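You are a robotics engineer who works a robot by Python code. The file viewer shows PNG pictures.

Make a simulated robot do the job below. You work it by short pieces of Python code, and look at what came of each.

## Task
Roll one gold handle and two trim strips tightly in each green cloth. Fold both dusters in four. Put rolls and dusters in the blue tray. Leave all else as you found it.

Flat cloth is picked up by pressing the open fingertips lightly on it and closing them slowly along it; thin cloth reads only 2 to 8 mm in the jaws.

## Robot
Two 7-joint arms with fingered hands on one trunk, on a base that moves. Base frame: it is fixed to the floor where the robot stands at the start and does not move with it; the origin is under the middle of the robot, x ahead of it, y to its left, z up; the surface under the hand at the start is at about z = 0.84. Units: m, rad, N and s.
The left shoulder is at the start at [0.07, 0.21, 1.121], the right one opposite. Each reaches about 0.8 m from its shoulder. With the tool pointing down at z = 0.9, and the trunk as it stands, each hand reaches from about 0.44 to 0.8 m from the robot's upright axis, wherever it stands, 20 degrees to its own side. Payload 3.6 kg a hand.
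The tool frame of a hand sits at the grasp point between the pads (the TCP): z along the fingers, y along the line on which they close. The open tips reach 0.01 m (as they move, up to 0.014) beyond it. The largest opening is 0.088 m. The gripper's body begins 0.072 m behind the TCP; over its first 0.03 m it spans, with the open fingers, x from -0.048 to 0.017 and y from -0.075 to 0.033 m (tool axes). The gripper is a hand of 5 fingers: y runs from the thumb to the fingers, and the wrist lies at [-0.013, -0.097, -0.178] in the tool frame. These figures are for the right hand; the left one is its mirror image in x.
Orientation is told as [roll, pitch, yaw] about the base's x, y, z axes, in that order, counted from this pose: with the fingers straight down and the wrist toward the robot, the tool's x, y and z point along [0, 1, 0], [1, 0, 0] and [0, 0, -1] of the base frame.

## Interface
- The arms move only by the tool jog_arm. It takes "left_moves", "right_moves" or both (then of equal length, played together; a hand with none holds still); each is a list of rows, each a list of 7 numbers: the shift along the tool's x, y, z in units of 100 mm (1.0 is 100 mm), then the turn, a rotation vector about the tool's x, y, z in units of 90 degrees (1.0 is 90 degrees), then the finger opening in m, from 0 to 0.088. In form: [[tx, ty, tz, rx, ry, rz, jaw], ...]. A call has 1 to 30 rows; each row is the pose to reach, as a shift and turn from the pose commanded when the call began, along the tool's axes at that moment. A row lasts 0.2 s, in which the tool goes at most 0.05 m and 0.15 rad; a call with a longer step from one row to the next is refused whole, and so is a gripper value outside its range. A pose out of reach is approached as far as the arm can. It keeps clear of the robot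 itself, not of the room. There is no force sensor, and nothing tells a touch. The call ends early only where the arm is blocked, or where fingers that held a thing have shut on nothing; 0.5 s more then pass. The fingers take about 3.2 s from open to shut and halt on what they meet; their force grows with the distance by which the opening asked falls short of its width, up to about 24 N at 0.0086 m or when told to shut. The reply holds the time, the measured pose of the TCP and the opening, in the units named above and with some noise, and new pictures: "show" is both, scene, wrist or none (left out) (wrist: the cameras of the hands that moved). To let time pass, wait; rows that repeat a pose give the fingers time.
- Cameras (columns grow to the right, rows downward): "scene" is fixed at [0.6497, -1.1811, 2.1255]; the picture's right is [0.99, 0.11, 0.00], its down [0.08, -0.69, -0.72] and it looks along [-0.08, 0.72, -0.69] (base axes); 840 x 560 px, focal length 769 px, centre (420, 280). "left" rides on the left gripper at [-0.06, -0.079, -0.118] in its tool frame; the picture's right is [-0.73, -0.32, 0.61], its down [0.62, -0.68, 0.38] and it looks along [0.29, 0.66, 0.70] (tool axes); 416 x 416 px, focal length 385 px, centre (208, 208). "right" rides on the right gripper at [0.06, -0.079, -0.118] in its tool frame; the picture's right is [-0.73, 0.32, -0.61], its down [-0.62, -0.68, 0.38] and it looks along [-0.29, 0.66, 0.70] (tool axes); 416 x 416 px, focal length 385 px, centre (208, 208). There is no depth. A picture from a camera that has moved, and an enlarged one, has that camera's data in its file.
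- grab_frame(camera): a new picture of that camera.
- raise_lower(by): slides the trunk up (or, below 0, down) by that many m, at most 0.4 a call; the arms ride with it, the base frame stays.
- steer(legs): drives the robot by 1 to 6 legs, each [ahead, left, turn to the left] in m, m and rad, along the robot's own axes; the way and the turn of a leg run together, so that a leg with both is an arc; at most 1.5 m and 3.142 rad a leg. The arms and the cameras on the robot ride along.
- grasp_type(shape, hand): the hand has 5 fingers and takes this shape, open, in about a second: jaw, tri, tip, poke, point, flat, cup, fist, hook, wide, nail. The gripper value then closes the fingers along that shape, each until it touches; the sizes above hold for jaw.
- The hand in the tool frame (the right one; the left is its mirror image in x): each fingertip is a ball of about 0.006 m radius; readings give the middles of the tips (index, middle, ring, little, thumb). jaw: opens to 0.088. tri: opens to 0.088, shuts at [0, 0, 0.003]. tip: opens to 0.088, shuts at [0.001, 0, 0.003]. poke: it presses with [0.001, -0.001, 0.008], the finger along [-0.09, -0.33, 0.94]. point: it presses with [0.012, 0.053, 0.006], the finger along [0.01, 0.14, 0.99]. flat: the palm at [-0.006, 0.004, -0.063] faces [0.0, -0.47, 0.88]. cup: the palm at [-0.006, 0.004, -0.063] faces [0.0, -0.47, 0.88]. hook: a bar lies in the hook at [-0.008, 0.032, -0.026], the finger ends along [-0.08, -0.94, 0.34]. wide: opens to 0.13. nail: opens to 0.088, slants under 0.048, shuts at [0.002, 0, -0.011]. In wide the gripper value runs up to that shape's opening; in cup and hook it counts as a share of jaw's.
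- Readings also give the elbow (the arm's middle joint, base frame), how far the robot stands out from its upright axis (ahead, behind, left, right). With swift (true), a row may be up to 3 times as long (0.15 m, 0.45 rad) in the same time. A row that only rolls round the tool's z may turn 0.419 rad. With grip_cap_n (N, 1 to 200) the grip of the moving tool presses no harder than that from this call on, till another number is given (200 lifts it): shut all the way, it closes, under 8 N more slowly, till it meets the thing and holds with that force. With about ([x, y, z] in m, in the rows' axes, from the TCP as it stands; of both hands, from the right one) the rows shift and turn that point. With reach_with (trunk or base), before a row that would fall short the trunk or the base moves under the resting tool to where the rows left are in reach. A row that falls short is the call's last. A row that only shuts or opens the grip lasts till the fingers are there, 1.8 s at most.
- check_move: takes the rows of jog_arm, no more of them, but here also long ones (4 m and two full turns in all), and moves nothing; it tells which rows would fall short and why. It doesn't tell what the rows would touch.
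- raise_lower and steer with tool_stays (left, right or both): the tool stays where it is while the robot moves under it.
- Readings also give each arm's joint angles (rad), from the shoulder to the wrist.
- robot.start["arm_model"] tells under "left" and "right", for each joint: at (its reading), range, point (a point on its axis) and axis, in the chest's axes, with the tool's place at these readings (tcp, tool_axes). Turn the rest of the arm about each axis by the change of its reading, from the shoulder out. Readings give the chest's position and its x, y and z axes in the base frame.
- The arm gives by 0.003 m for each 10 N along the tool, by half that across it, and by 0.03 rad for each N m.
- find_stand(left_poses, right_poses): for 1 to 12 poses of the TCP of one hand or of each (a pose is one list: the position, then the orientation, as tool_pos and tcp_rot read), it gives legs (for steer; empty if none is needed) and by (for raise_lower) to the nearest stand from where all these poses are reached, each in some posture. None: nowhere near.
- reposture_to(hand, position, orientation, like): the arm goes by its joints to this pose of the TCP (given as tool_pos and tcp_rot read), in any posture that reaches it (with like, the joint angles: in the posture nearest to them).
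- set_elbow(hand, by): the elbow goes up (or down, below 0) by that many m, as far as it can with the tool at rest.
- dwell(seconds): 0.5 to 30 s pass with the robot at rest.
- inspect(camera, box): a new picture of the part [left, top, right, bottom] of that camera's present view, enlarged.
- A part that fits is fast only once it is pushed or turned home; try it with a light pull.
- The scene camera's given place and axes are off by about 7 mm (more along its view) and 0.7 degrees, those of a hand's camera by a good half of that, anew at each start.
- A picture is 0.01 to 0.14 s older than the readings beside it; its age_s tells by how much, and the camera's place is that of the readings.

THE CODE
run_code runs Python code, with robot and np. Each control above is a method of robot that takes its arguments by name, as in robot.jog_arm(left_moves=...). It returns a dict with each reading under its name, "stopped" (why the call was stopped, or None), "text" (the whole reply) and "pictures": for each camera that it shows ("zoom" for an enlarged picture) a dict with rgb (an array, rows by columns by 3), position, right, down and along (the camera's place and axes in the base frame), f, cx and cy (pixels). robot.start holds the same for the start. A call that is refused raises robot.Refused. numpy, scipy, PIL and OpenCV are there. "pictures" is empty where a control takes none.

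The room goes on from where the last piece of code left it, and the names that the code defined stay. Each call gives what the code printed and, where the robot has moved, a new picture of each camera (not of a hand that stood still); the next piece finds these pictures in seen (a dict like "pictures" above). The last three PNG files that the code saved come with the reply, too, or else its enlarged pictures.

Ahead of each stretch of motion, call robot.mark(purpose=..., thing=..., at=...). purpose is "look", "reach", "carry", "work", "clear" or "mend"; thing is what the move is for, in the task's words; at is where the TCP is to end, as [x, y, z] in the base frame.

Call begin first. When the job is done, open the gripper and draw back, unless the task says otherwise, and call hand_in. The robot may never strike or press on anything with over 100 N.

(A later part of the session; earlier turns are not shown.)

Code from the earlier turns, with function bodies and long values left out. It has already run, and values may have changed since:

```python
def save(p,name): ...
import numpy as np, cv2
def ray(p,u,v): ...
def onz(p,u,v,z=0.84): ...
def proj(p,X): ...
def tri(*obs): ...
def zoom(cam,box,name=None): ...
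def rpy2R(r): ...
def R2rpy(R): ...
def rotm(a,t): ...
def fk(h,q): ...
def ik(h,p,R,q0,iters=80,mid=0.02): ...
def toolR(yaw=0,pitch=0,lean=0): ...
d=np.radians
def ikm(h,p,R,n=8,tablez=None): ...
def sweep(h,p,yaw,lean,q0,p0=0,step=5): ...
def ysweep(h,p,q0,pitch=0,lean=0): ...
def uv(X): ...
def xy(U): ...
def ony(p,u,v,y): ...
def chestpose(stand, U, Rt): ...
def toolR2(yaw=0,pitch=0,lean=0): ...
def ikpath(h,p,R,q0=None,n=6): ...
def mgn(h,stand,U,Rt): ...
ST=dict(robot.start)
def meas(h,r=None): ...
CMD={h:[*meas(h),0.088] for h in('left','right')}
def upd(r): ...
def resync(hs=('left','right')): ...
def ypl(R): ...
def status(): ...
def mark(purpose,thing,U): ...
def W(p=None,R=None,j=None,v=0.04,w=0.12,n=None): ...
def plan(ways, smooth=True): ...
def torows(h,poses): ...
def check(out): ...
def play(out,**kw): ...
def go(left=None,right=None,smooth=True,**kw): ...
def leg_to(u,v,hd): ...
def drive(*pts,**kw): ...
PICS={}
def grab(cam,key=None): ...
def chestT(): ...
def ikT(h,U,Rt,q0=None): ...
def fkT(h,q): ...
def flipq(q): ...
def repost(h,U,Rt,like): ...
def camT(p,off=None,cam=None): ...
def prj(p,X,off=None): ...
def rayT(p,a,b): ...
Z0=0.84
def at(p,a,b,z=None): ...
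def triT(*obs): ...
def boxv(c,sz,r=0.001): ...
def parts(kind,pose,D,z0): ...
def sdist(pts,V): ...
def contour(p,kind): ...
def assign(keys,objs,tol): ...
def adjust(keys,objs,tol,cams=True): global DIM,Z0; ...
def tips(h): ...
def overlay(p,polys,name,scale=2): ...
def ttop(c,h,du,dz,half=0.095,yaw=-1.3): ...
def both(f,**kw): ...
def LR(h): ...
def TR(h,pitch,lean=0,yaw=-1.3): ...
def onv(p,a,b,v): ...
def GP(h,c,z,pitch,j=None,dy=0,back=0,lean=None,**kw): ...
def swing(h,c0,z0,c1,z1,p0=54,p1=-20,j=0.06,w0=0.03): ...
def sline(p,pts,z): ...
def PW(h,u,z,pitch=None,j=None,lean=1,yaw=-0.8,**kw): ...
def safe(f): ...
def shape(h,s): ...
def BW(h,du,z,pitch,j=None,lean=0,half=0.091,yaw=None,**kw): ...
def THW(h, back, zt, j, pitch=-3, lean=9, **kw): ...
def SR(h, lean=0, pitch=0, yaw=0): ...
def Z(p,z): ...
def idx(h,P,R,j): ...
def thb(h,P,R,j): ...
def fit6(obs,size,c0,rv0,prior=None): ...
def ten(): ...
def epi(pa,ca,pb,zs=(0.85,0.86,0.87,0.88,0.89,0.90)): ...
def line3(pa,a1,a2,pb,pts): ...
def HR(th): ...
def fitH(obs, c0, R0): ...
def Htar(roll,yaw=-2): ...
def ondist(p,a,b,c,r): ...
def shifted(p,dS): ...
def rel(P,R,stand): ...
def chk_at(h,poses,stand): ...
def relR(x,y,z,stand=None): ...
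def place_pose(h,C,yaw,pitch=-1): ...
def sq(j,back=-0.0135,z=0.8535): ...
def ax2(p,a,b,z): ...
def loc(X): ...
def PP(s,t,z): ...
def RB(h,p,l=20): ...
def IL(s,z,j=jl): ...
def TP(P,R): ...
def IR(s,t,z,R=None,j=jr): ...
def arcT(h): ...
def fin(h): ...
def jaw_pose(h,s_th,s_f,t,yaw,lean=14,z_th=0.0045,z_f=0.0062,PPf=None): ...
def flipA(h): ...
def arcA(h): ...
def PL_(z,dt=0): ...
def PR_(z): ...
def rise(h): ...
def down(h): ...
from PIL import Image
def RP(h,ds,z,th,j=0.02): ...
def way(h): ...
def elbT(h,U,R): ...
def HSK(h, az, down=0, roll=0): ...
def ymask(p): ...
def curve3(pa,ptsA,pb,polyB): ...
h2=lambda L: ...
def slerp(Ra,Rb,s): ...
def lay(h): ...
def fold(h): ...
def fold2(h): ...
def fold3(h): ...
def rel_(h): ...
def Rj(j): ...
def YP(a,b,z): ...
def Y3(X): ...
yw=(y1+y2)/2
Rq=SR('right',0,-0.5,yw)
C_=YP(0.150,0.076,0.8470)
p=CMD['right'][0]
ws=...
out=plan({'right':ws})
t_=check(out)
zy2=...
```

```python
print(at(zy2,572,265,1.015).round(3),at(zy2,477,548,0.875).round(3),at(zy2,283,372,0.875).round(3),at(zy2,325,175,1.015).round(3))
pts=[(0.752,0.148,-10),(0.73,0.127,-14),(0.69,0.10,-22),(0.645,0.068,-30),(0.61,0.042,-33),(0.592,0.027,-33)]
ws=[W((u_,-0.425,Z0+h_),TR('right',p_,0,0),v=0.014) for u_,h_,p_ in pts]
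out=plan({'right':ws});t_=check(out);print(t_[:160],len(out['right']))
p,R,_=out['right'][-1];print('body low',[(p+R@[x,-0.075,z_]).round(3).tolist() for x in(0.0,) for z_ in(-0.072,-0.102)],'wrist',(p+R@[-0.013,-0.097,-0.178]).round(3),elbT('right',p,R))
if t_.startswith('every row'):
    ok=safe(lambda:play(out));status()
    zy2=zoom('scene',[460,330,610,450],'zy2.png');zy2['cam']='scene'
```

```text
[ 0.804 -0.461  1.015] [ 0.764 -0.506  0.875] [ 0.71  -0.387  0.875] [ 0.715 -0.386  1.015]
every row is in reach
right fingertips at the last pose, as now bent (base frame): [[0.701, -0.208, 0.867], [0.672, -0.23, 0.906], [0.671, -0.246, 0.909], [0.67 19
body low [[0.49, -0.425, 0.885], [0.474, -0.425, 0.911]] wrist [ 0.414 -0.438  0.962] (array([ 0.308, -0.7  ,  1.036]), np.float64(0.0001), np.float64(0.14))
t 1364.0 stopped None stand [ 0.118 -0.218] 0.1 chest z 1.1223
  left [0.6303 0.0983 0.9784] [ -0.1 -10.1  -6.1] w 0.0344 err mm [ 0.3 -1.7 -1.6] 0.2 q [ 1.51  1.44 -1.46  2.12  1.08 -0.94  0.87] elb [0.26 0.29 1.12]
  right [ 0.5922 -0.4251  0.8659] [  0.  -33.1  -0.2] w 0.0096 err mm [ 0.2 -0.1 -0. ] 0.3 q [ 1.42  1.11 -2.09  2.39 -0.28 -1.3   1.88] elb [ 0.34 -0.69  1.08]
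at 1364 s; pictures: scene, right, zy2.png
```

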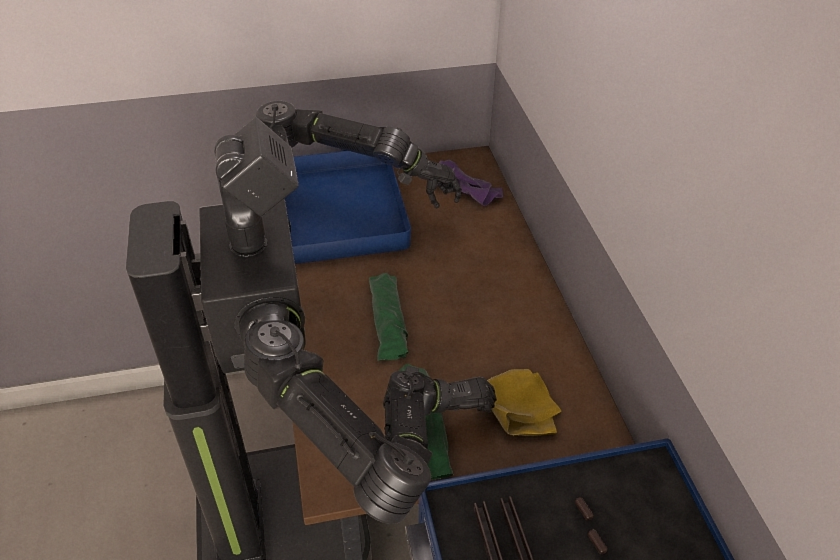

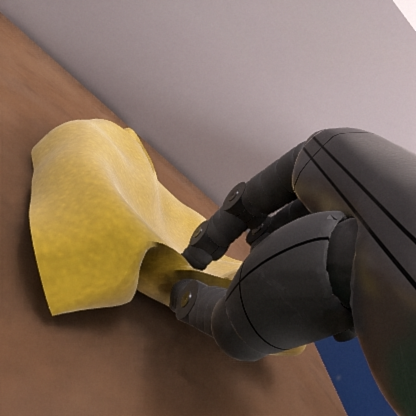

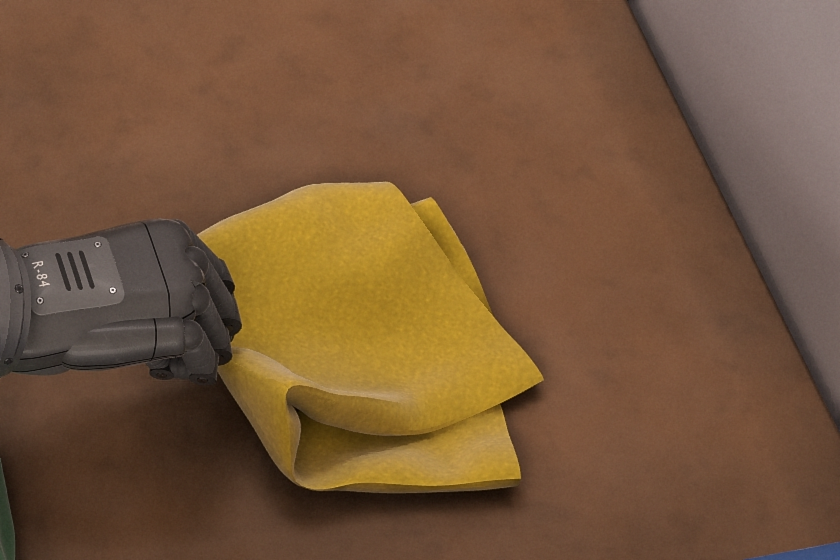

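```python
for nm,c,zz in [('top FR',(543,380),0.85),('top FL',(392,183),0.86),('bot FR',(520,485),0.845),('bot FL',(430,198),0.845),('bot NR',(310,487),0.848)]: print(nm,at(zy2,*c,zz).round(3))
ws=[W((0.625,-0.42,Z0+0.07),TR('right',-25,0,0),v=0.018),W((0.68,-0.40,Z0+0.135),TR('right',-12,0,-8),v=0.02),W((0.715,-0.385,Z0+0.175),TR('right',-3,0,-15),v=0.02)]
out=plan({'right':ws});t_=check(out);print(t_[:160],len(out['right']))
mark('mend','yellow duster',ws[-1]['p'])
if t_.startswith('every row'):
    ok=safe(lambda:play(out));r=upd(robot.dwell(seconds=1.5));status()
    zy2=zoom('scene',[480,280,620,410],'zy2.png');zy2['cam']='scene';pr=grab('right')
```

```text
top FR [ 0.736 -0.466  0.85 ]
top FL [ 0.703 -0.353  0.86 ]
bot FR [ 0.709 -0.513  0.845]
bot FL [ 0.723 -0.354  0.845]
bot NR [ 0.62  -0.496  0.848]
every row is in reach
right fingertips at the last pose, as now bent (base frame): [[0.807, -0.133, 1.012], [0.797, -0.145, 1.062], [0.794, -0.159, 1.068], [0.7 12
t 1368.4 stopped None stand [ 0.118 -0.218] 0.1 chest z 1.1226
  left [0.6303 0.0987 0.9783] [ -0.1 -10.1  -6.2] w 0.0344 err mm [ 0.3 -1.3 -1.7] 0.2 q [ 1.51  1.44 -1.46  2.12  1.08 -0.94  0.87] elb [0.26 0.29 1.12]
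  right [ 0.7151 -0.3844  1.0133] [-14.8  -3.2  -0.1] w 0.0096 err mm [ 0.1  0.6 -0.6] 0.3 q [ 2.02  0.66 -1.97  1.76  1.19 -1.24  1.44] elb [ 0.43 -0.6   1.23]
at 1369 s; pictures: scene, right, zy2.png
```

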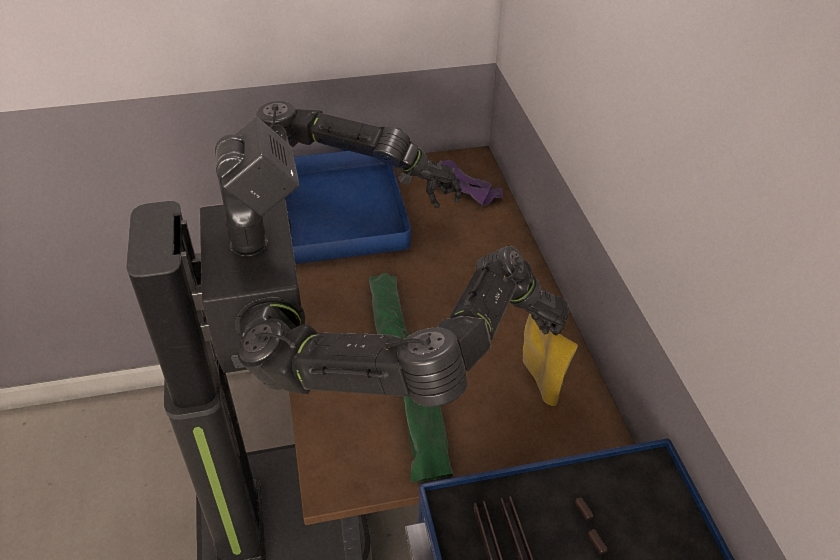

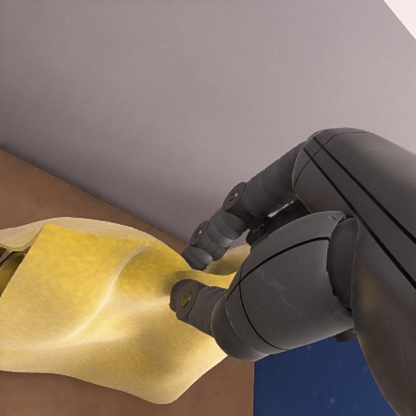

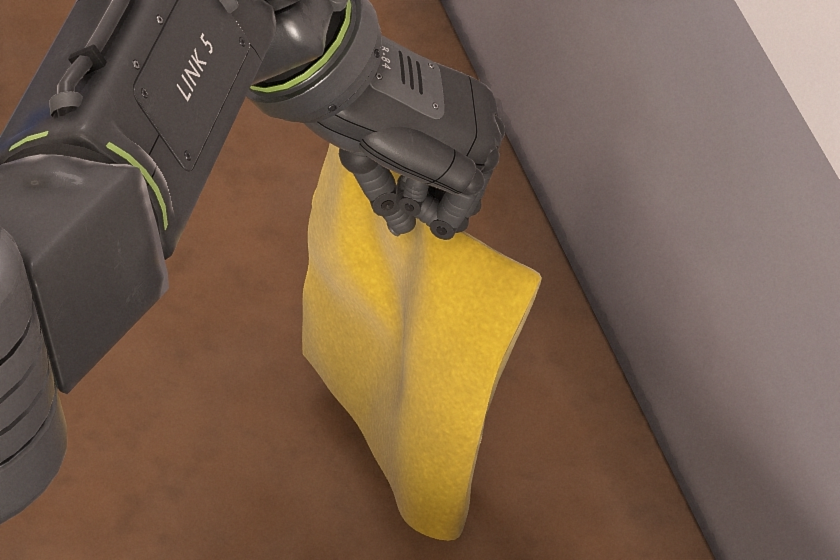

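```python
print('left ridge',triT((zy2,335,148),(pr,45,224)))
print('bottom right',triT((zy2,448,540),(pr,165,403)))
print('bottom mid',curve3(zy2,[(310,362),(350,412),(375,455),(400,510)],pr,[(0,372),(50,375),(90,386),(140,396),(165,403)]))
for zz in (1.0,1.01,1.02): print('right ridge',at(zy2,541,276,zz).round(3),np.linalg.norm(at(zy2,541,276,zz)-meas('right')[0]).round(3))
for zz in (0.87,0.88): print('bottom left',at(zy2,304,355,zz).round(3))
```

```text
left ridge (array([ 0.7061, -0.3255,  1.0077]), [0.0079, 0.0079])
bottom right (array([ 0.7094, -0.4683,  0.8768]), [0.0114, 0.0114])
bottom mid [[], [[0.6924, -0.4025, 0.9008]], [], []]
right ridge [ 0.767 -0.42   1.   ] 0.064
right ridge [ 0.762 -0.428  1.01 ] 0.064
right ridge [ 0.758 -0.436  1.02 ] 0.067
bottom left [ 0.693 -0.34   0.87 ]
bottom left [ 0.689 -0.348  0.88 ]
at 1369 s; pictures: none, as the robot has not moved
```

```python
nd=np.array([np.cos(d(18)),np.sin(d(18)),0]);S0=np.array([0.735,-0.38,Z0])
pts=[(0.0,0.15,-6),(0.02,0.128,-12),(0.06,0.098,-20),(0.10,0.068,-28),(0.135,0.04,-32),(0.152,0.022,-32)]
ws=[W(S0-nd*s+[0,0,h_],TR('right',p_,0,-15+12*s/0.152),v=0.014) for s,h_,p_ in pts]
out=plan({'right':ws});t_=check(out);print(t_[:160],len(out['right']))
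p,R,_=out['right'][-1];print('body low',[(p+R@[x,-0.075,z_]).round(3).tolist() for x in(0.0,) for z_ in(-0.072,-0.102)],'wrist',(p+R@[-0.013,-0.097,-0.178]).round(3))
mark('work','yellow duster',p)
if t_.startswith('every row'):
    ok=safe(lambda:play(out));status()
    zy2=zoom('scene',[460,330,610,450],'zy2.png');zy2['cam']='scene'
```

```text
every row is in reach
right fingertips at the last pose, as now bent (base frame): [[0.701, -0.211, 0.862], [0.671, -0.231, 0.901], [0.67, -0.246, 0.905], [0.66 20
body low [[0.489, -0.422, 0.882], [0.473, -0.421, 0.908]] wrist [ 0.413 -0.431  0.96 ]
t 1373.9 stopped None stand [ 0.118 -0.218] 0.1 chest z 1.123
  left [0.6303 0.0984 0.9784] [ -0.1 -10.1  -6.1] w 0.0344 err mm [ 0.3 -1.6 -1.6] 0.2 q [ 1.52  1.44 -1.48  2.12  1.08 -0.93  0.87] elb [0.26 0.29 1.12]
  right [ 0.5902 -0.4271  0.8608] [ -3.1 -32.3  -0.1] w 0.0096 err mm [-0.3 -0.2 -0.1] 0.4 q [ 1.49  1.06 -2.18  2.38 -0.25 -1.38  1.95] elb [ 0.36 -0.69  1.09]
at 1374 s; pictures: scene, right, zy2.png
```

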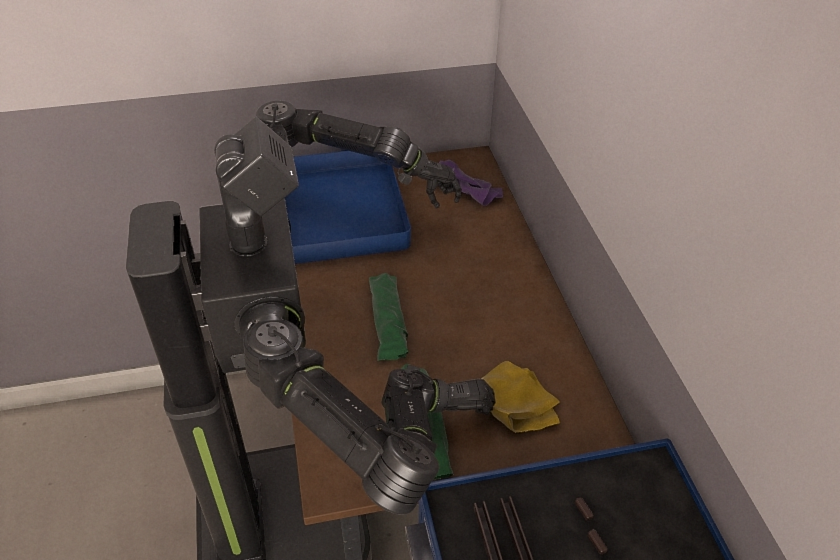

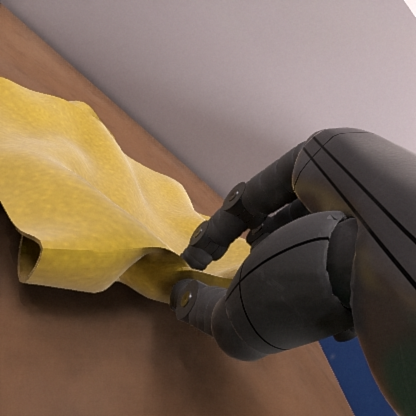

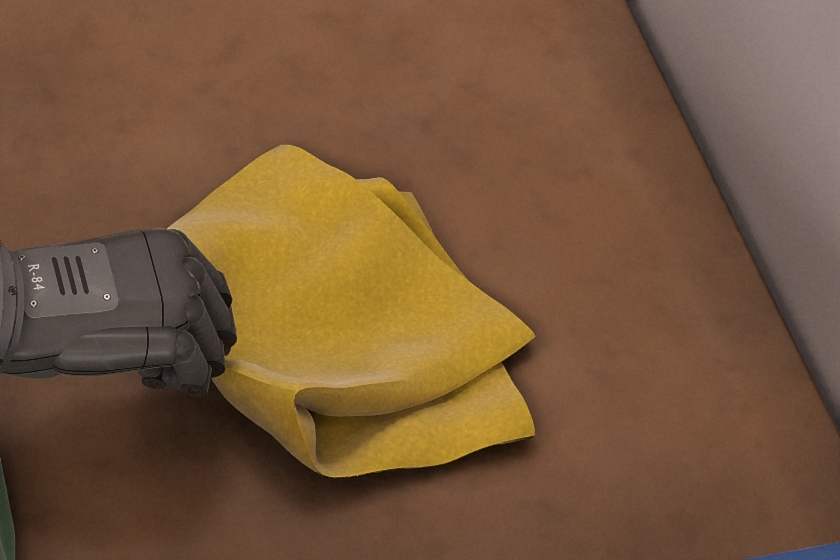

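```python
RLp=HSK('left',-12,-3,155)
wr=[W((0.62,-0.42,Z0+0.07),TR('right',-25,0,-5),v=0.02),W((0.675,-0.39,Z0+0.17),TR('right',-14,0,8),v=0.025),W((0.71,-0.33,Z0+0.28),TR('right',-18,4,45),v=0.03),W((0.715,-0.29,1.19),SR('right',0,-24,-15),v=0.03)]
wl=[W((0.62,0.06,1.0),TR('left',-14,4,-8)),W((0.60,-0.03,1.03),HSK('left',-20,45,125),0.036),W((0.565,-0.16,1.03),HSK('left',-18,15,150)),W((0.555,-0.265,1.025),RLp)]
out=plan({'left':wl,'right':wr});t_=check(out);print(t_[:400],len(out['right']))
print([elbT('left',*out['left'][i][:2])[0].tolist() for i in range(0,len(out['left']),5)])
mark('mend','yellow duster',(0.555,-0.265,1.025))
if t_.startswith('every row'):
    ok=safe(lambda:play(out));r=upd(robot.dwell(seconds=1.0));status()
    zy2=zoom('scene',[450,200,590,330],'zy2.png');zy2['cam']='scene';pl=grab('left')
```

```text
every row is in reach
left fingertips at the last pose, as now bent (base frame): [[0.615, -0.097, 1.035], [0.57, -0.075, 1.028], [0.561, -0.067, 1.039], [0.554, -0.064, 1.048], [0.611, -0.054, 1.015]]
right fingertips at the last pose, as now bent (base frame): [[0.764, -0.041, 1.19], [0.777, -0.068, 1.234], [0.791, -0.072, 1.238], [0.802, -0.074, 1.241], [0.768, -0.052, 1.186]] 23
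[[0.26, 0.29, 1.123], [0.249, 0.292, 1.122], [0.242, 0.294, 1.119], [0.295, 0.277, 1.089], [0.391, 0.202, 1.029]]
t 1380.8 stopped None stand [ 0.118 -0.218] 0.1 chest z 1.1235
  left [ 0.5554 -0.2653  1.0246] [-103.6  -25.2   93.1] w 0.0344 err mm [ 0.4 -0.3 -0.4] 0.4 q [ 0.88  0.66 -1.46  2.36 -0.89 -0.79  0.42] elb [0.39 0.15 0.96]
  right [ 0.7146 -0.2899  1.1895] [ 75.  -23.9  -0.4] w 0.0096 err mm [-0.4  0.1 -0.5] 0.4 q [ 1.81  0.6  -1.33  1.19  2.27 -1.13 -0.69] elb [ 0.45 -0.58  1.19]
at 1381 s; pictures: scene, right, left, zy2.png
```

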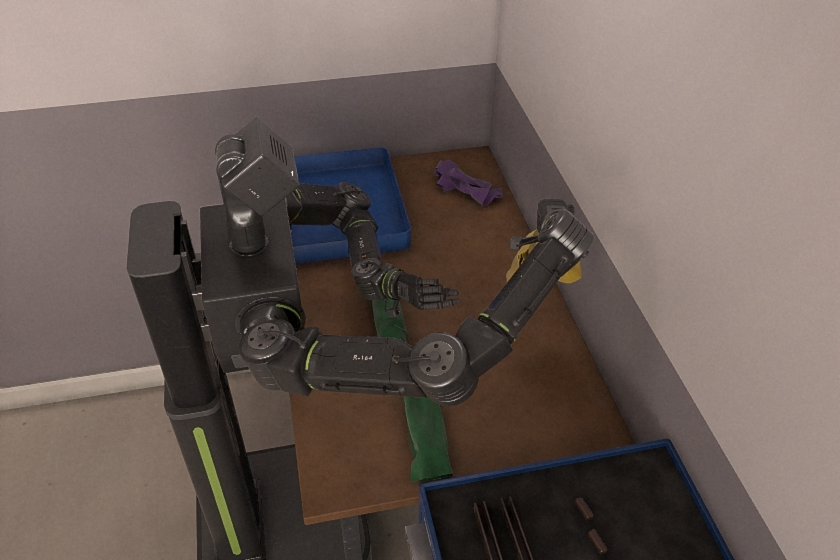

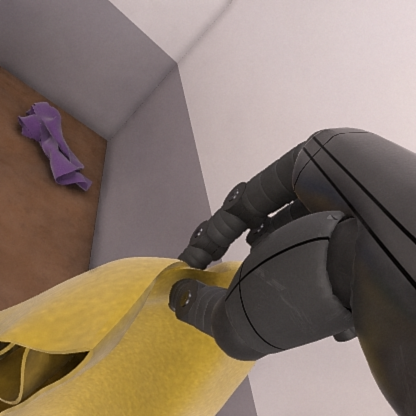

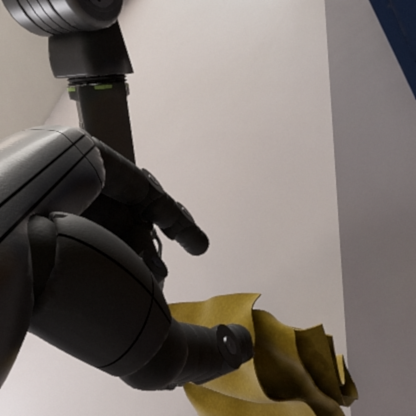

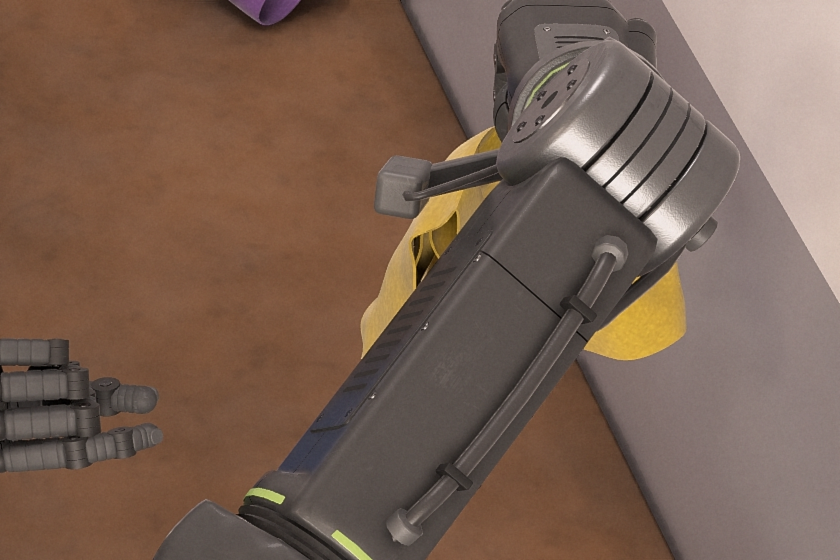

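```python
r=upd(robot.set_elbow(hand='left',by=0.11));status()
zl=zoom('left',[170,220,376,416]);zl['cam']='left'
Image.fromarray(np.clip(zl['rgb'].astype(float)*1.6,0,255).astype(np.uint8)).resize((832,832)).save('zl.png')
zt_=zoom('scene',[250,130,450,290],'zt.png');zt_['cam']='scene'
```

```text
t 1382.2 stopped None stand [ 0.118 -0.218] 0.1 chest z 1.1226
  left [ 0.5553 -0.2657  1.0249] [-103.7  -25.2   93.2] w 0.0344 err mm [ 0.3 -0.7 -0.1] 0.4 q [ 1.41  0.59 -1.98  2.36 -0.92 -1.16  0.75] elb [0.45 0.14 1.07]
  right [ 0.7146 -0.2903  1.1894] [ 74.9 -23.9  -0.4] w 0.0096 err mm [-0.4 -0.3 -0.6] 0.5 q [ 1.81  0.6  -1.33  1.19  2.27 -1.13 -0.69] elb [ 0.45 -0.58  1.19]
at 1382 s; pictures: scene, zl.png, zt.png
```

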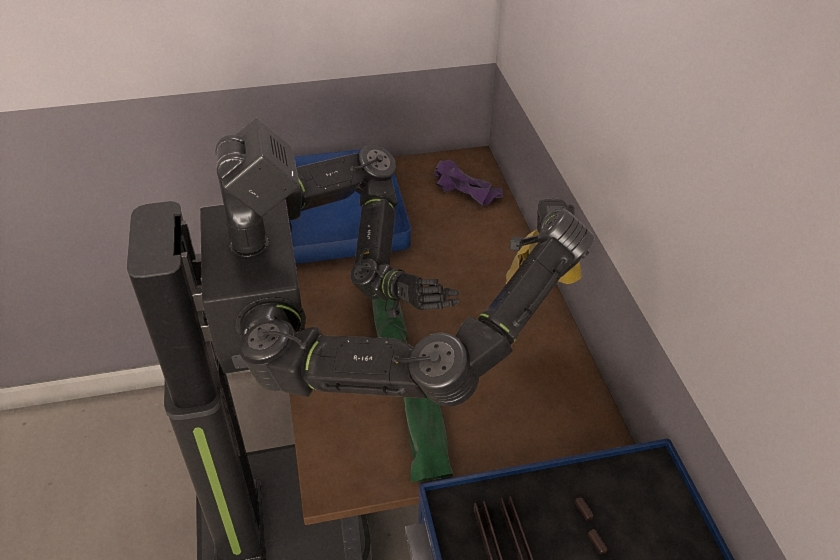

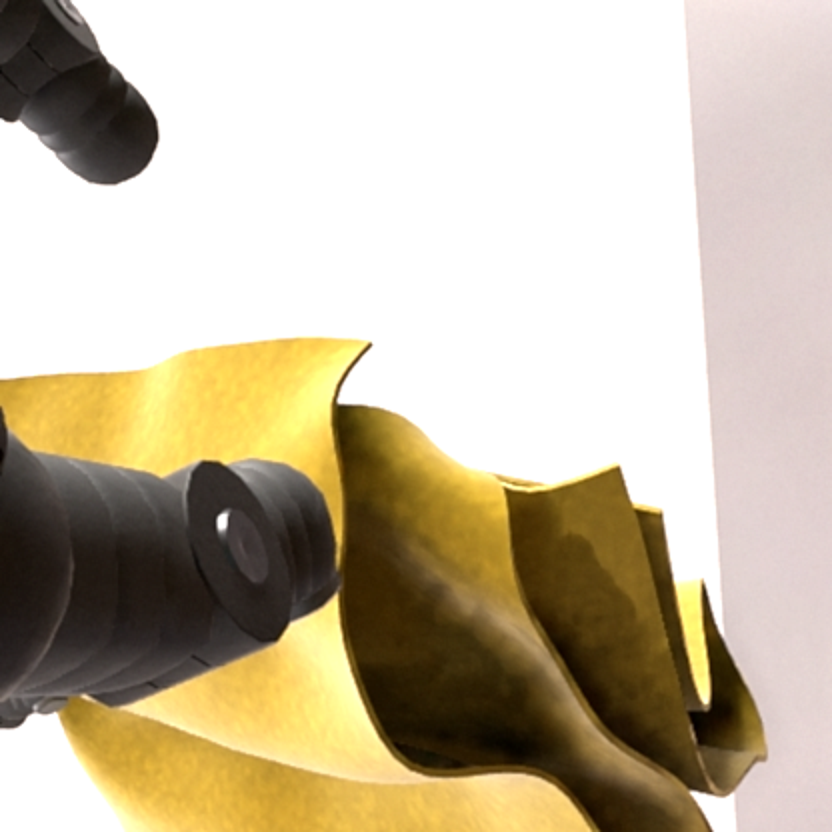

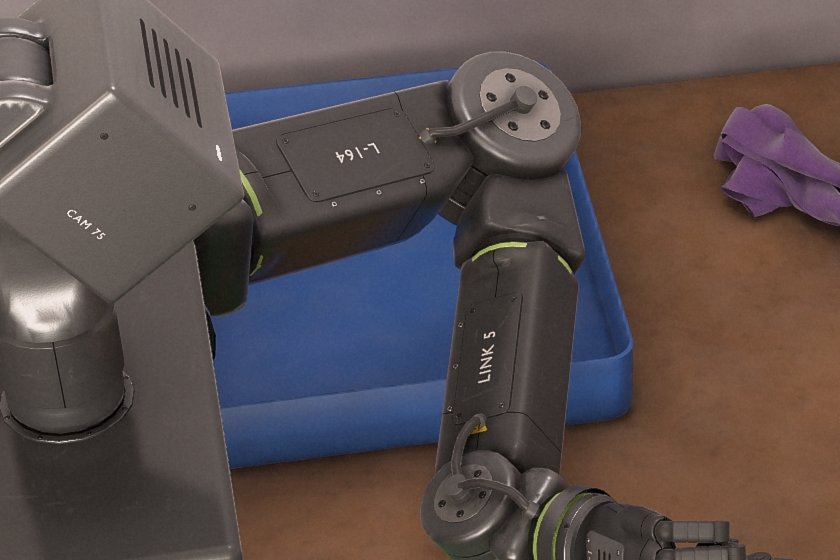

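```python
PICS['zlA']=zl;Pp=tips('right')[[0,4]].mean(0)
def ond(p,c,P,L):
    o,dd=rayT(p,*c);b=dd@(o-P);q=b*b-((o-P)@(o-P)-L*L)
    return [(o+dd*(-b+s*np.sqrt(q))).round(3) for s in(-1,1)] if q>0 else ('min',np.sqrt(L*L-q).round(3),(o-dd*b).round(3))
for nm,c in [('kinked outer',(371,344)),('kinked inner',(505,487)),('neat inner',(618,465)),('neat outer',(662,511)),('tube1',(700,710)),('tube2',(765,755))]:
    print(nm,ond(zl,(c[0]/2,c[1]/2),Pp,0.155))
```

```text
kinked outer [array([ 0.634, -0.303,  1.054]), array([ 0.81 , -0.408,  1.179])]
kinked inner [array([ 0.655, -0.288,  1.043]), array([ 0.837, -0.371,  1.148])]
neat inner [array([ 0.678, -0.3  ,  1.037]), array([ 0.819, -0.364,  1.105])]
neat outer [array([ 0.689, -0.296,  1.035]), array([ 0.818, -0.351,  1.093])]
tube1 [array([ 0.699, -0.269,  1.034]), array([ 0.833, -0.308,  1.093])]
tube2 [array([ 0.722, -0.269,  1.034]), array([ 0.813, -0.293,  1.07 ])]
at 1382 s; pictures: none, as the robot has not moved
```

```python
out=plan({'right':[W((0.72,-0.31,1.19),TR('right',-24,0,28),w=0.08)]});t_=check(out);print(t_[:100],len(out['right']))
if t_.startswith('every row'):
    ok=safe(lambda:play(out));r=upd(robot.dwell(seconds=1.5));status()
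    zy2=zoom('scene',[485,225,605,315],'zy2.png');zy2['cam']='scene'
    zl=zoom('left',[170,220,376,416]);zl['cam']='left'
    Image.fromarray(np.clip(zl['rgb'].astype(float)*1.4,0,255).astype(np.uint8)).resize((832,832)).save('zl.png')
```

```text
every row is in reach
right fingertips at the last pose, as now bent (base frame): [[0.781, -0.057,  11
t 1387.3 stopped None stand [ 0.118 -0.218] 0.1 chest z 1.1234
  left [ 0.5551 -0.2656  1.0248] [-103.6  -25.1   93.1] w 0.0344 err mm [ 0.1 -0.6 -0.2] 0.4 q [ 1.41  0.59 -1.98  2.36 -0.92 -1.15  0.75] elb [0.45 0.14 1.07]
  right [ 0.7189 -0.3096  1.1893] [ 28.2 -24.2  -0.5] w 0.0096 err mm [-1.1  0.4 -0.7] 0.5 q [ 2.19  0.74 -1.79  1.72  1.44 -0.78  0.69] elb [ 0.39 -0.62  1.26]
at 1387 s; pictures: scene, right, zy2.png, zl.png
```

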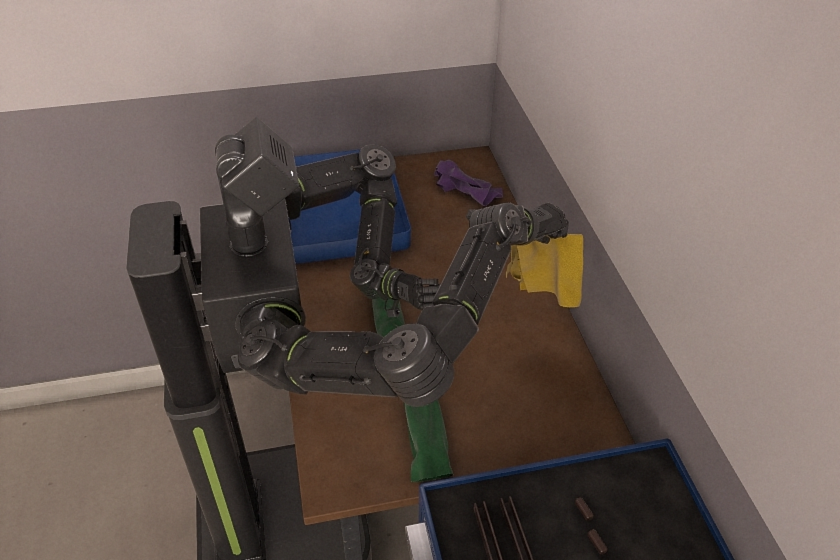

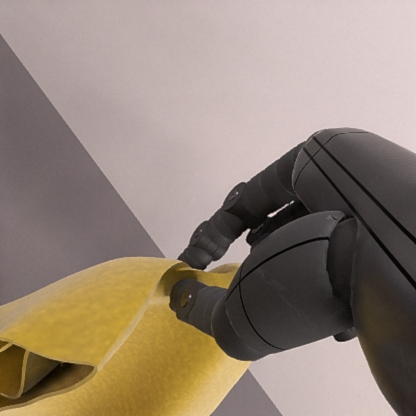

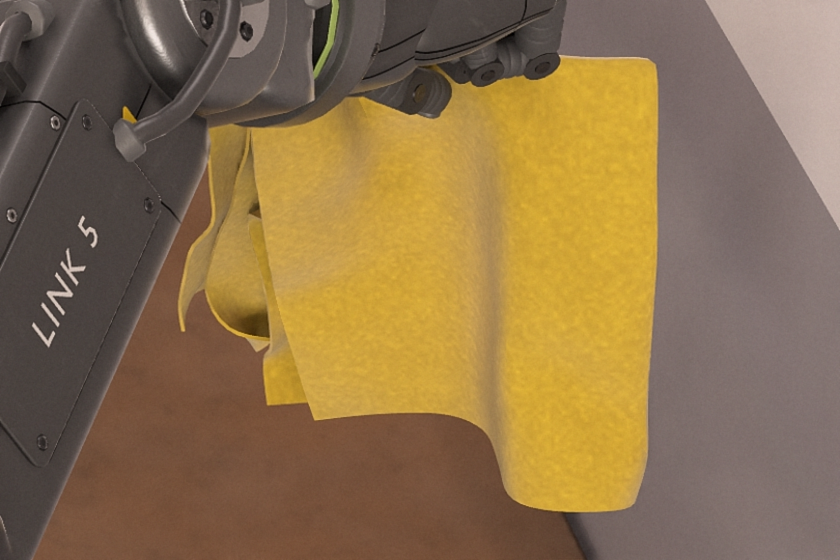

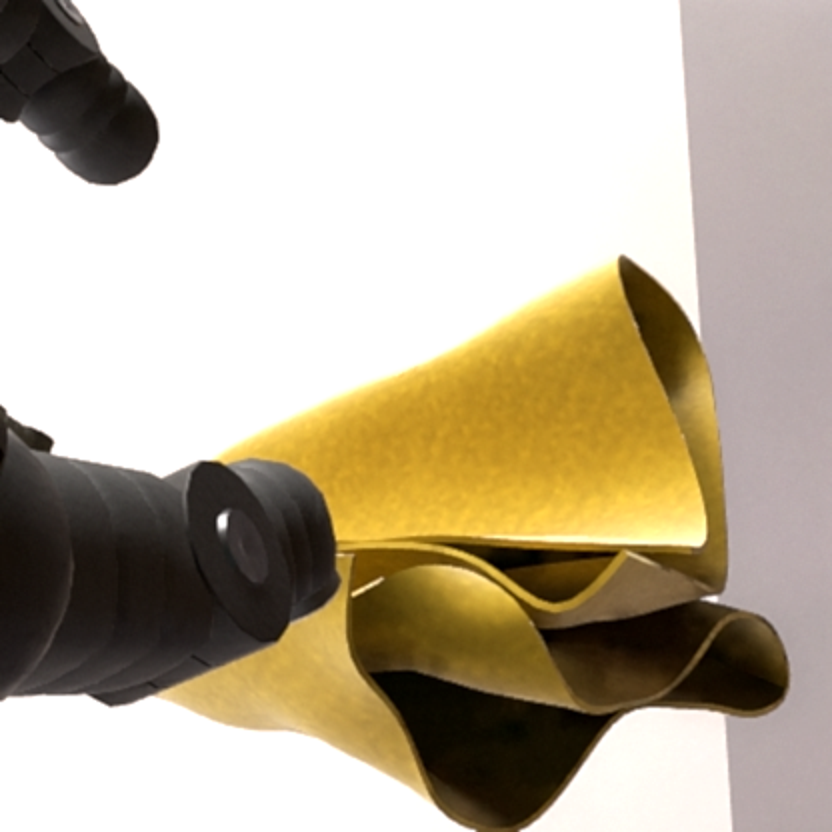

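```python
for nm,s_,l_ in [('neat outer',(315,420),(706,546)),('neat outer?',(315,420),(627,551)),('neat inner',(267,405),(627,551)),('kinked outer',(183,331),(350,555)),('kinked inner',(258,350),(540,628)),('crease corner',(600,511),(622,256))]:
    X,e=triT((zy2,*s_),(zl,l_[0]/2,l_[1]/2));print(nm,X.round(4),e)
print('outer hem',curve3(zy2,[(360,416),(420,412),(470,420),(495,450)],zl,h2([(706,546),(705,505),(680,430),(650,360),(622,290)])))
print('outer side',curve3(zy2,[(303,380),(285,320),(268,240)],zl,h2([(706,546),(550,538),(400,540),(335,543)])))
print('inner side',curve3(zy2,[(265,375),(268,345),(270,300)],zl,h2([(627,551),(590,595),(550,610),(510,590),(440,548),(340,548)])))
```

```text
neat outer [ 0.7023 -0.2945  1.0337] [0.0009, 0.0009]
neat outer? [ 0.6995 -0.2971  1.043 ] [0.0036, 0.0036]
neat inner [ 0.6868 -0.2893  1.0396] [0.0003, 0.0003]
kinked outer [ 0.6579 -0.2813  1.0718] [0.0002, 0.0002]
kinked inner [ 0.686  -0.278   1.0542] [0.0003, 0.0003]
crease corner [ 0.7597 -0.3876  1.0734] [0.0, 0.0]
outer hem [[], [[0.7321, -0.3082, 1.0456]], [[0.7444, -0.3198, 1.0505]], [[0.7449, -0.3397, 1.0563]]]
outer side [[[0.6951, -0.2961, 1.0563]], [[0.6865, -0.2952, 1.084]], []]
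inner side [[[0.6874, -0.2829, 1.0476]], [[0.6841, -0.2899, 1.0685]], []]
at 1387 s; pictures: none, as the robot has not moved
```

```python
for nm,L,zz in [('neat outer hem',[(706,546),(705,505),(690,450)],1.04),('neat inner hem',[(627,551),(675,572),(720,592),(726,540)],1.04),('kinked inner hem',[(540,628),(570,690),(600,712),(650,700),(690,665),(720,620)],1.052),('kinked inner hem',[(570,690),(600,712),(650,700),(690,665),(720,620)],1.043),('kinked outer hem',[(350,620),(410,730),(450,820),(540,810),(610,725)],1.06)]:
    print(nm,[at(zl,a/2,b/2,zz).round(3).tolist() for a,b in L])
print(rayT(zl,0,0)[0])
```

```text
neat outer hem [[0.719, -0.302, 1.04], [0.719, -0.309, 1.04], [0.714, -0.317, 1.04]]
neat inner hem [[0.688, -0.29, 1.04], [0.706, -0.293, 1.04], [0.724, -0.295, 1.04], [0.728, -0.306, 1.04]]
kinked inner hem [[0.682, -0.277, 1.052], [0.692, -0.271, 1.052], [0.702, -0.27, 1.052], [0.72, -0.277, 1.052], [0.737, -0.288, 1.052], [0.752, -0.3, 1.052]]
kinked inner hem [[0.675, -0.265, 1.043], [0.684, -0.265, 1.043], [0.701, -0.271, 1.043], [0.717, -0.281, 1.043], [0.73, -0.293, 1.043]]
kinked outer hem [[0.643, -0.266, 1.06], [0.659, -0.256, 1.06], [0.671, -0.247, 1.06], [0.697, -0.255, 1.06], [0.722, -0.274, 1.06]]
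[ 0.4565 -0.1981  0.9291]
at 1387 s; pictures: none, as the robot has not moved
```

```python
RLp=HSK('left',-22,-12,170);T_=np.array([0.713,-0.2855,1.051]);jj=0.03
out=plan({'left':[W(thb('left',T_+[-0.06,0.018,-0.035],RLp,jj),RLp,jj,v=0.025),W(thb('left',T_+[-0.012,0.003,-0.026],RLp,jj),v=0.015)]});t_=check(out);print(t_[:100],elbT('left',*out['left'][-1][:2]))
mark('reach','yellow duster',T_)
if t_.startswith('every row'):
    ok=safe(lambda:play(out));status();print(tips('left')[[0,4]].round(4))
    zy2=zoom('scene',[485,245,575,305],'zy2.png');zy2['cam']='scene'
    zl=zoom('left',[130,170,376,416]);zl['cam']='left'
    Image.fromarray(np.clip(zl['rgb'].astype(float)*1.4,0,255).astype(np.uint8)).resize((832,832)).save('zl.png')
```

```text
every row is in reach
left fingertips at the last pose, as now bent (base frame): [[0.75, -0.091, 1. (array([0.456, 0.12 , 1.044]), np.float64(0.0), np.float64(0.74))
t 1390.1 stopped None stand [ 0.118 -0.218] 0.1 chest z 1.1223
  left [ 0.6894 -0.3015  1.0275] [-114.  -10.  102.] w 0.0325 err mm [-0.5 -1.2 -0.4] 0.3 q [ 1.56  0.47 -1.99  1.79 -1.25 -0.74  1.18] elb [0.47 0.11 1.11]
  right [ 0.719  -0.3097  1.1893] [ 28.2 -24.2  -0.5] w 0.0096 err mm [-1.   0.3 -0.7] 0.5 q [ 2.19  0.74 -1.79  1.72  1.44 -0.79  0.69] elb [ 0.39 -0.62  1.26]
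[[ 0.6838 -0.3207  1.0326]
 [ 0.6999 -0.2831  1.0241]]
at 1390 s; pictures: scene, left, zy2.png, zl.png
```

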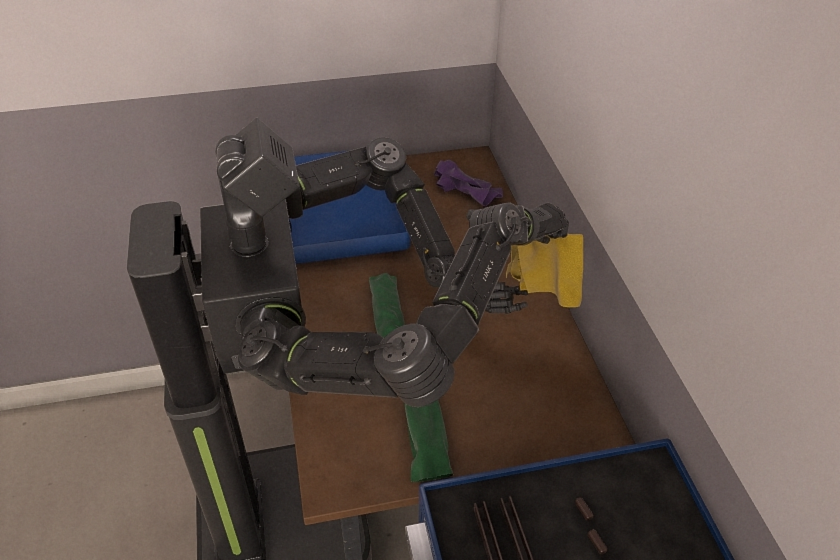

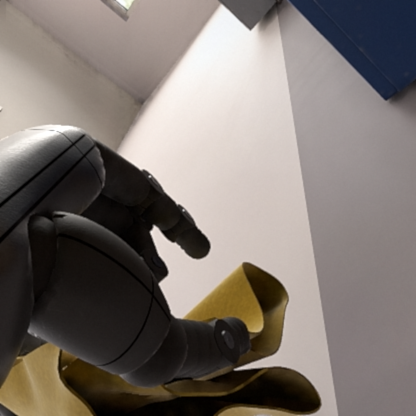

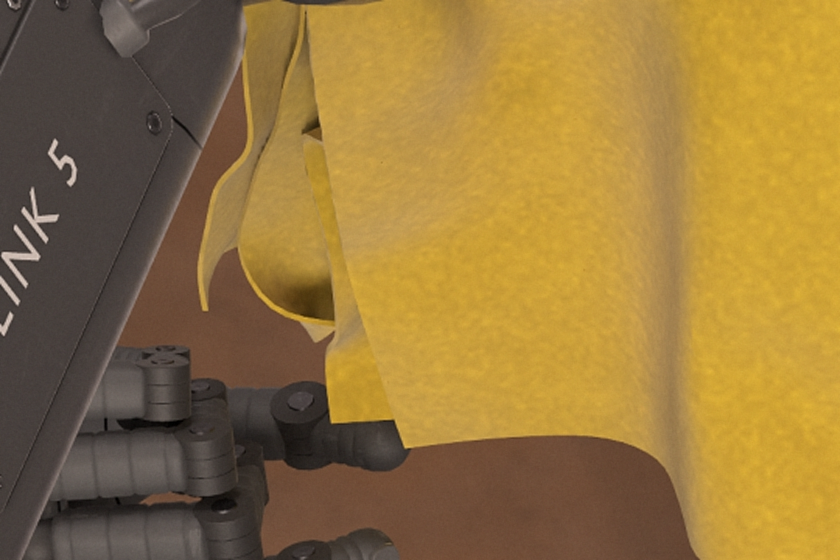

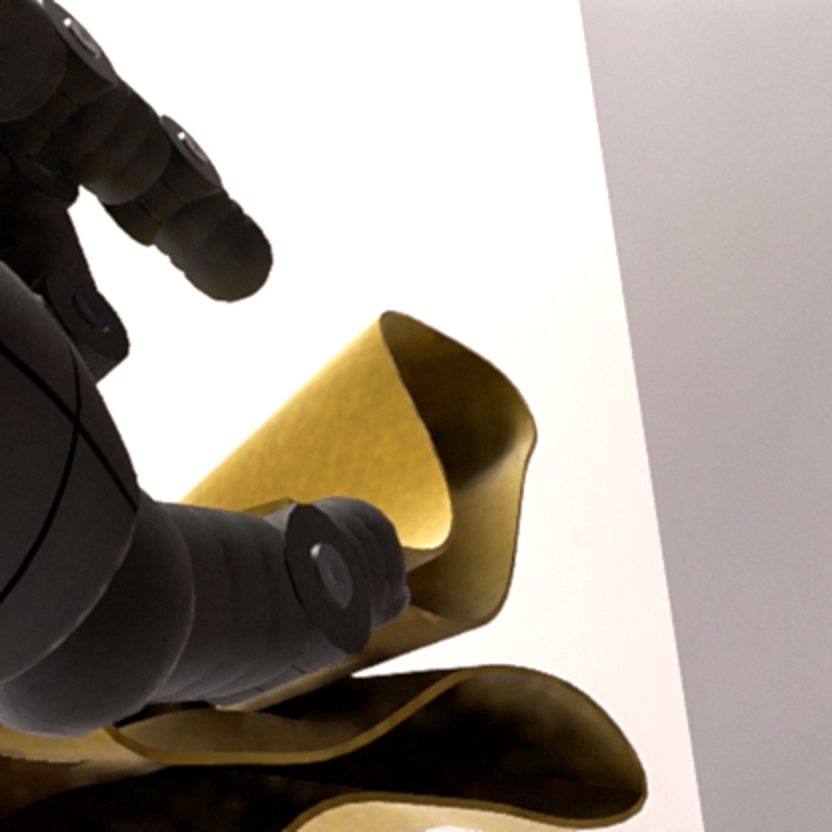

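```python
ok=safe(lambda:go(left=[W(thb('left',T_+[-0.001,0.001,-0.008],RLp,jj),v=0.008),W(thb('left',T_+[0.002,-0.001,0.0],RLp,jj),v=0.006),W(n=1)]));status();print(tips('left')[[0,4]].round(4))
zy2=zoom('scene',[485,245,575,305],'zy2.png');zy2['cam']='scene'
zl=zoom('left',[130,170,376,416]);zl['cam']='left'
Image.fromarray(np.clip(zl['rgb'].astype(float)*1.4,0,255).astype(np.uint8)).resize((832,832)).save('zl.png')
```

```text
t 1391.6 stopped None stand [ 0.118 -0.218] 0.1 chest z 1.1223
  left [ 0.7031 -0.3054  1.0539] [-114.  -10.  102.] w 0.0325 err mm [-0.7 -1.1 -0. ] 0.3 q [ 1.6   0.46 -1.95  1.76 -1.23 -0.69  1.2 ] elb [0.47 0.1  1.12]
  right [ 0.719  -0.3097  1.1893] [ 28.2 -24.2  -0.5] w 0.0096 err mm [-1.   0.3 -0.7] 0.5 q [ 2.19  0.74 -1.79  1.72  1.44 -0.79  0.69] elb [ 0.39 -0.62  1.26]
[[ 0.6976 -0.3246  1.059 ]
 [ 0.7137 -0.287   1.0505]]
at 1392 s; pictures: scene, left, zy2.png, zl.png
```

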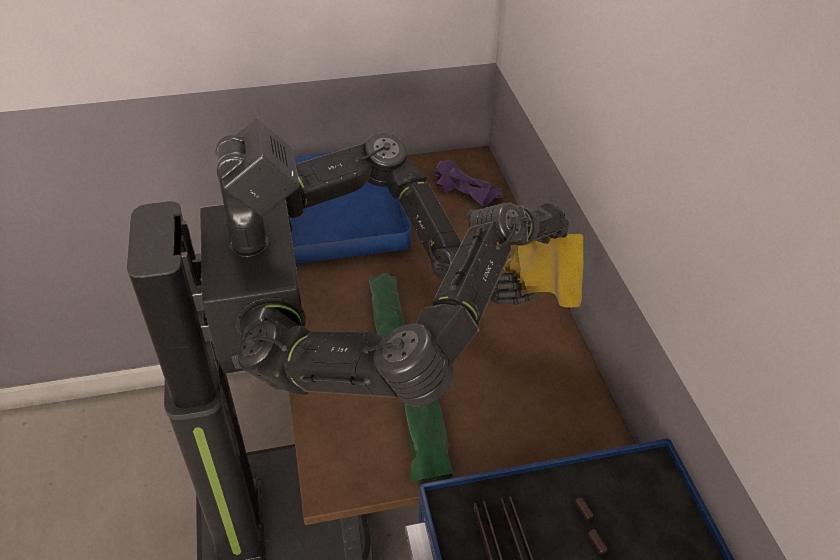

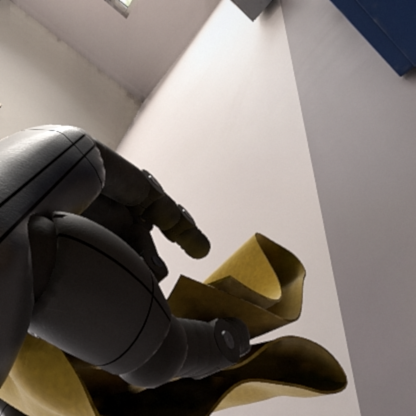

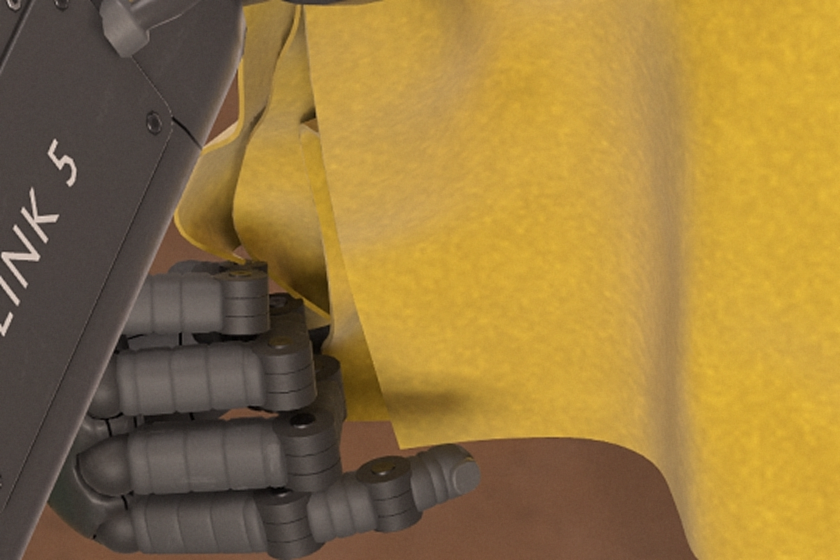

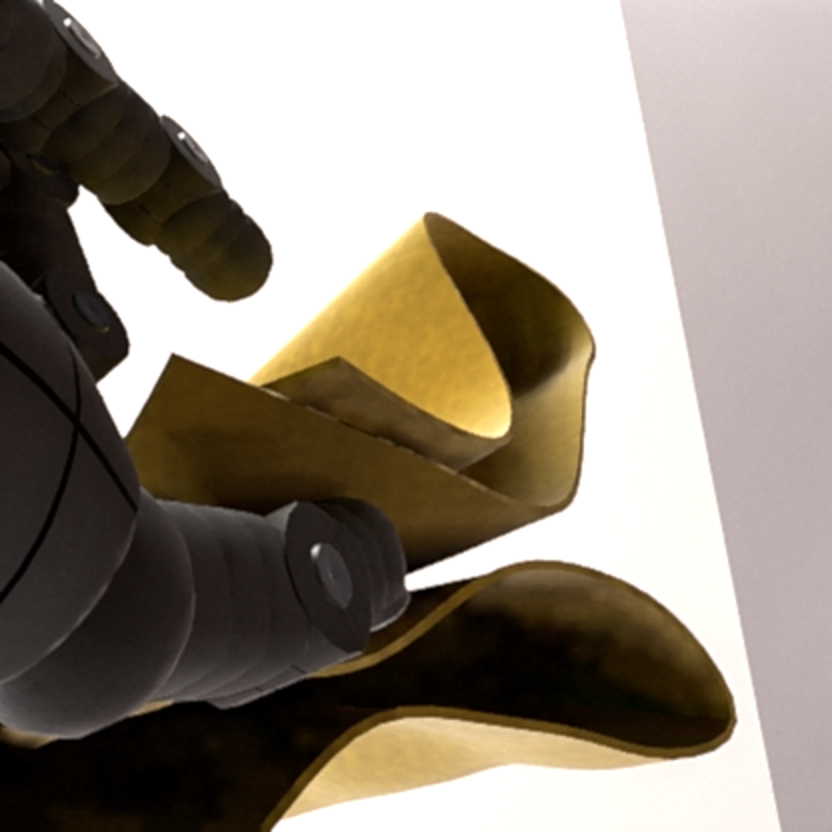

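```python
p=CMD['left'][0]
ok=safe(lambda:go(left=[W(p-RLp[:,1]*0.006+RLp[:,2]*0.002,None,0.0,n=7),W(n=2)],grip_cap_n=10,smooth=False));status();print(tips('left')[[0,4]].round(4),ST['left_fingertips'])
zy2=zoom('scene',[485,245,575,305],'zy2.png');zy2['cam']='scene'
zl=zoom('left',[130,170,376,416]);zl['cam']='left'
Image.fromarray(np.clip(zl['rgb'].astype(float)*1.4,0,255).astype(np.uint8)).resize((832,832)).save('zl.png')
```

```text
t 1395.3 stopped None stand [ 0.118 -0.218] 0.1 chest z 1.1223
  left [ 0.7075 -0.3007  1.0535] [-114.  -10.  102.] w 0.0068 err mm [-0.5 -1.1  0.2] 0.3 q [ 1.6   0.47 -1.95  1.75 -1.25 -0.68  1.23] elb [0.47 0.11 1.12]
  right [ 0.7189 -0.3098  1.1893] [ 28.2 -24.2  -0.4] w 0.0096 err mm [-1.1  0.2 -0.7] 0.4 q [ 2.19  0.74 -1.79  1.72  1.44 -0.79  0.69] elb [ 0.39 -0.62  1.26]
[[ 0.7074 -0.3074  1.0541]
 [ 0.7124 -0.2957  1.0518]] [[-0.001, 0.0062, 0.0024], [0.0068, -0.0028, -0.0481], [0.0209, -0.0047, -0.0539], [0.0307, -0.0049, -0.0584], [-0.001, -0.0068, 0.0022]]
at 1396 s; pictures: scene, left, zy2.png, zl.png
```

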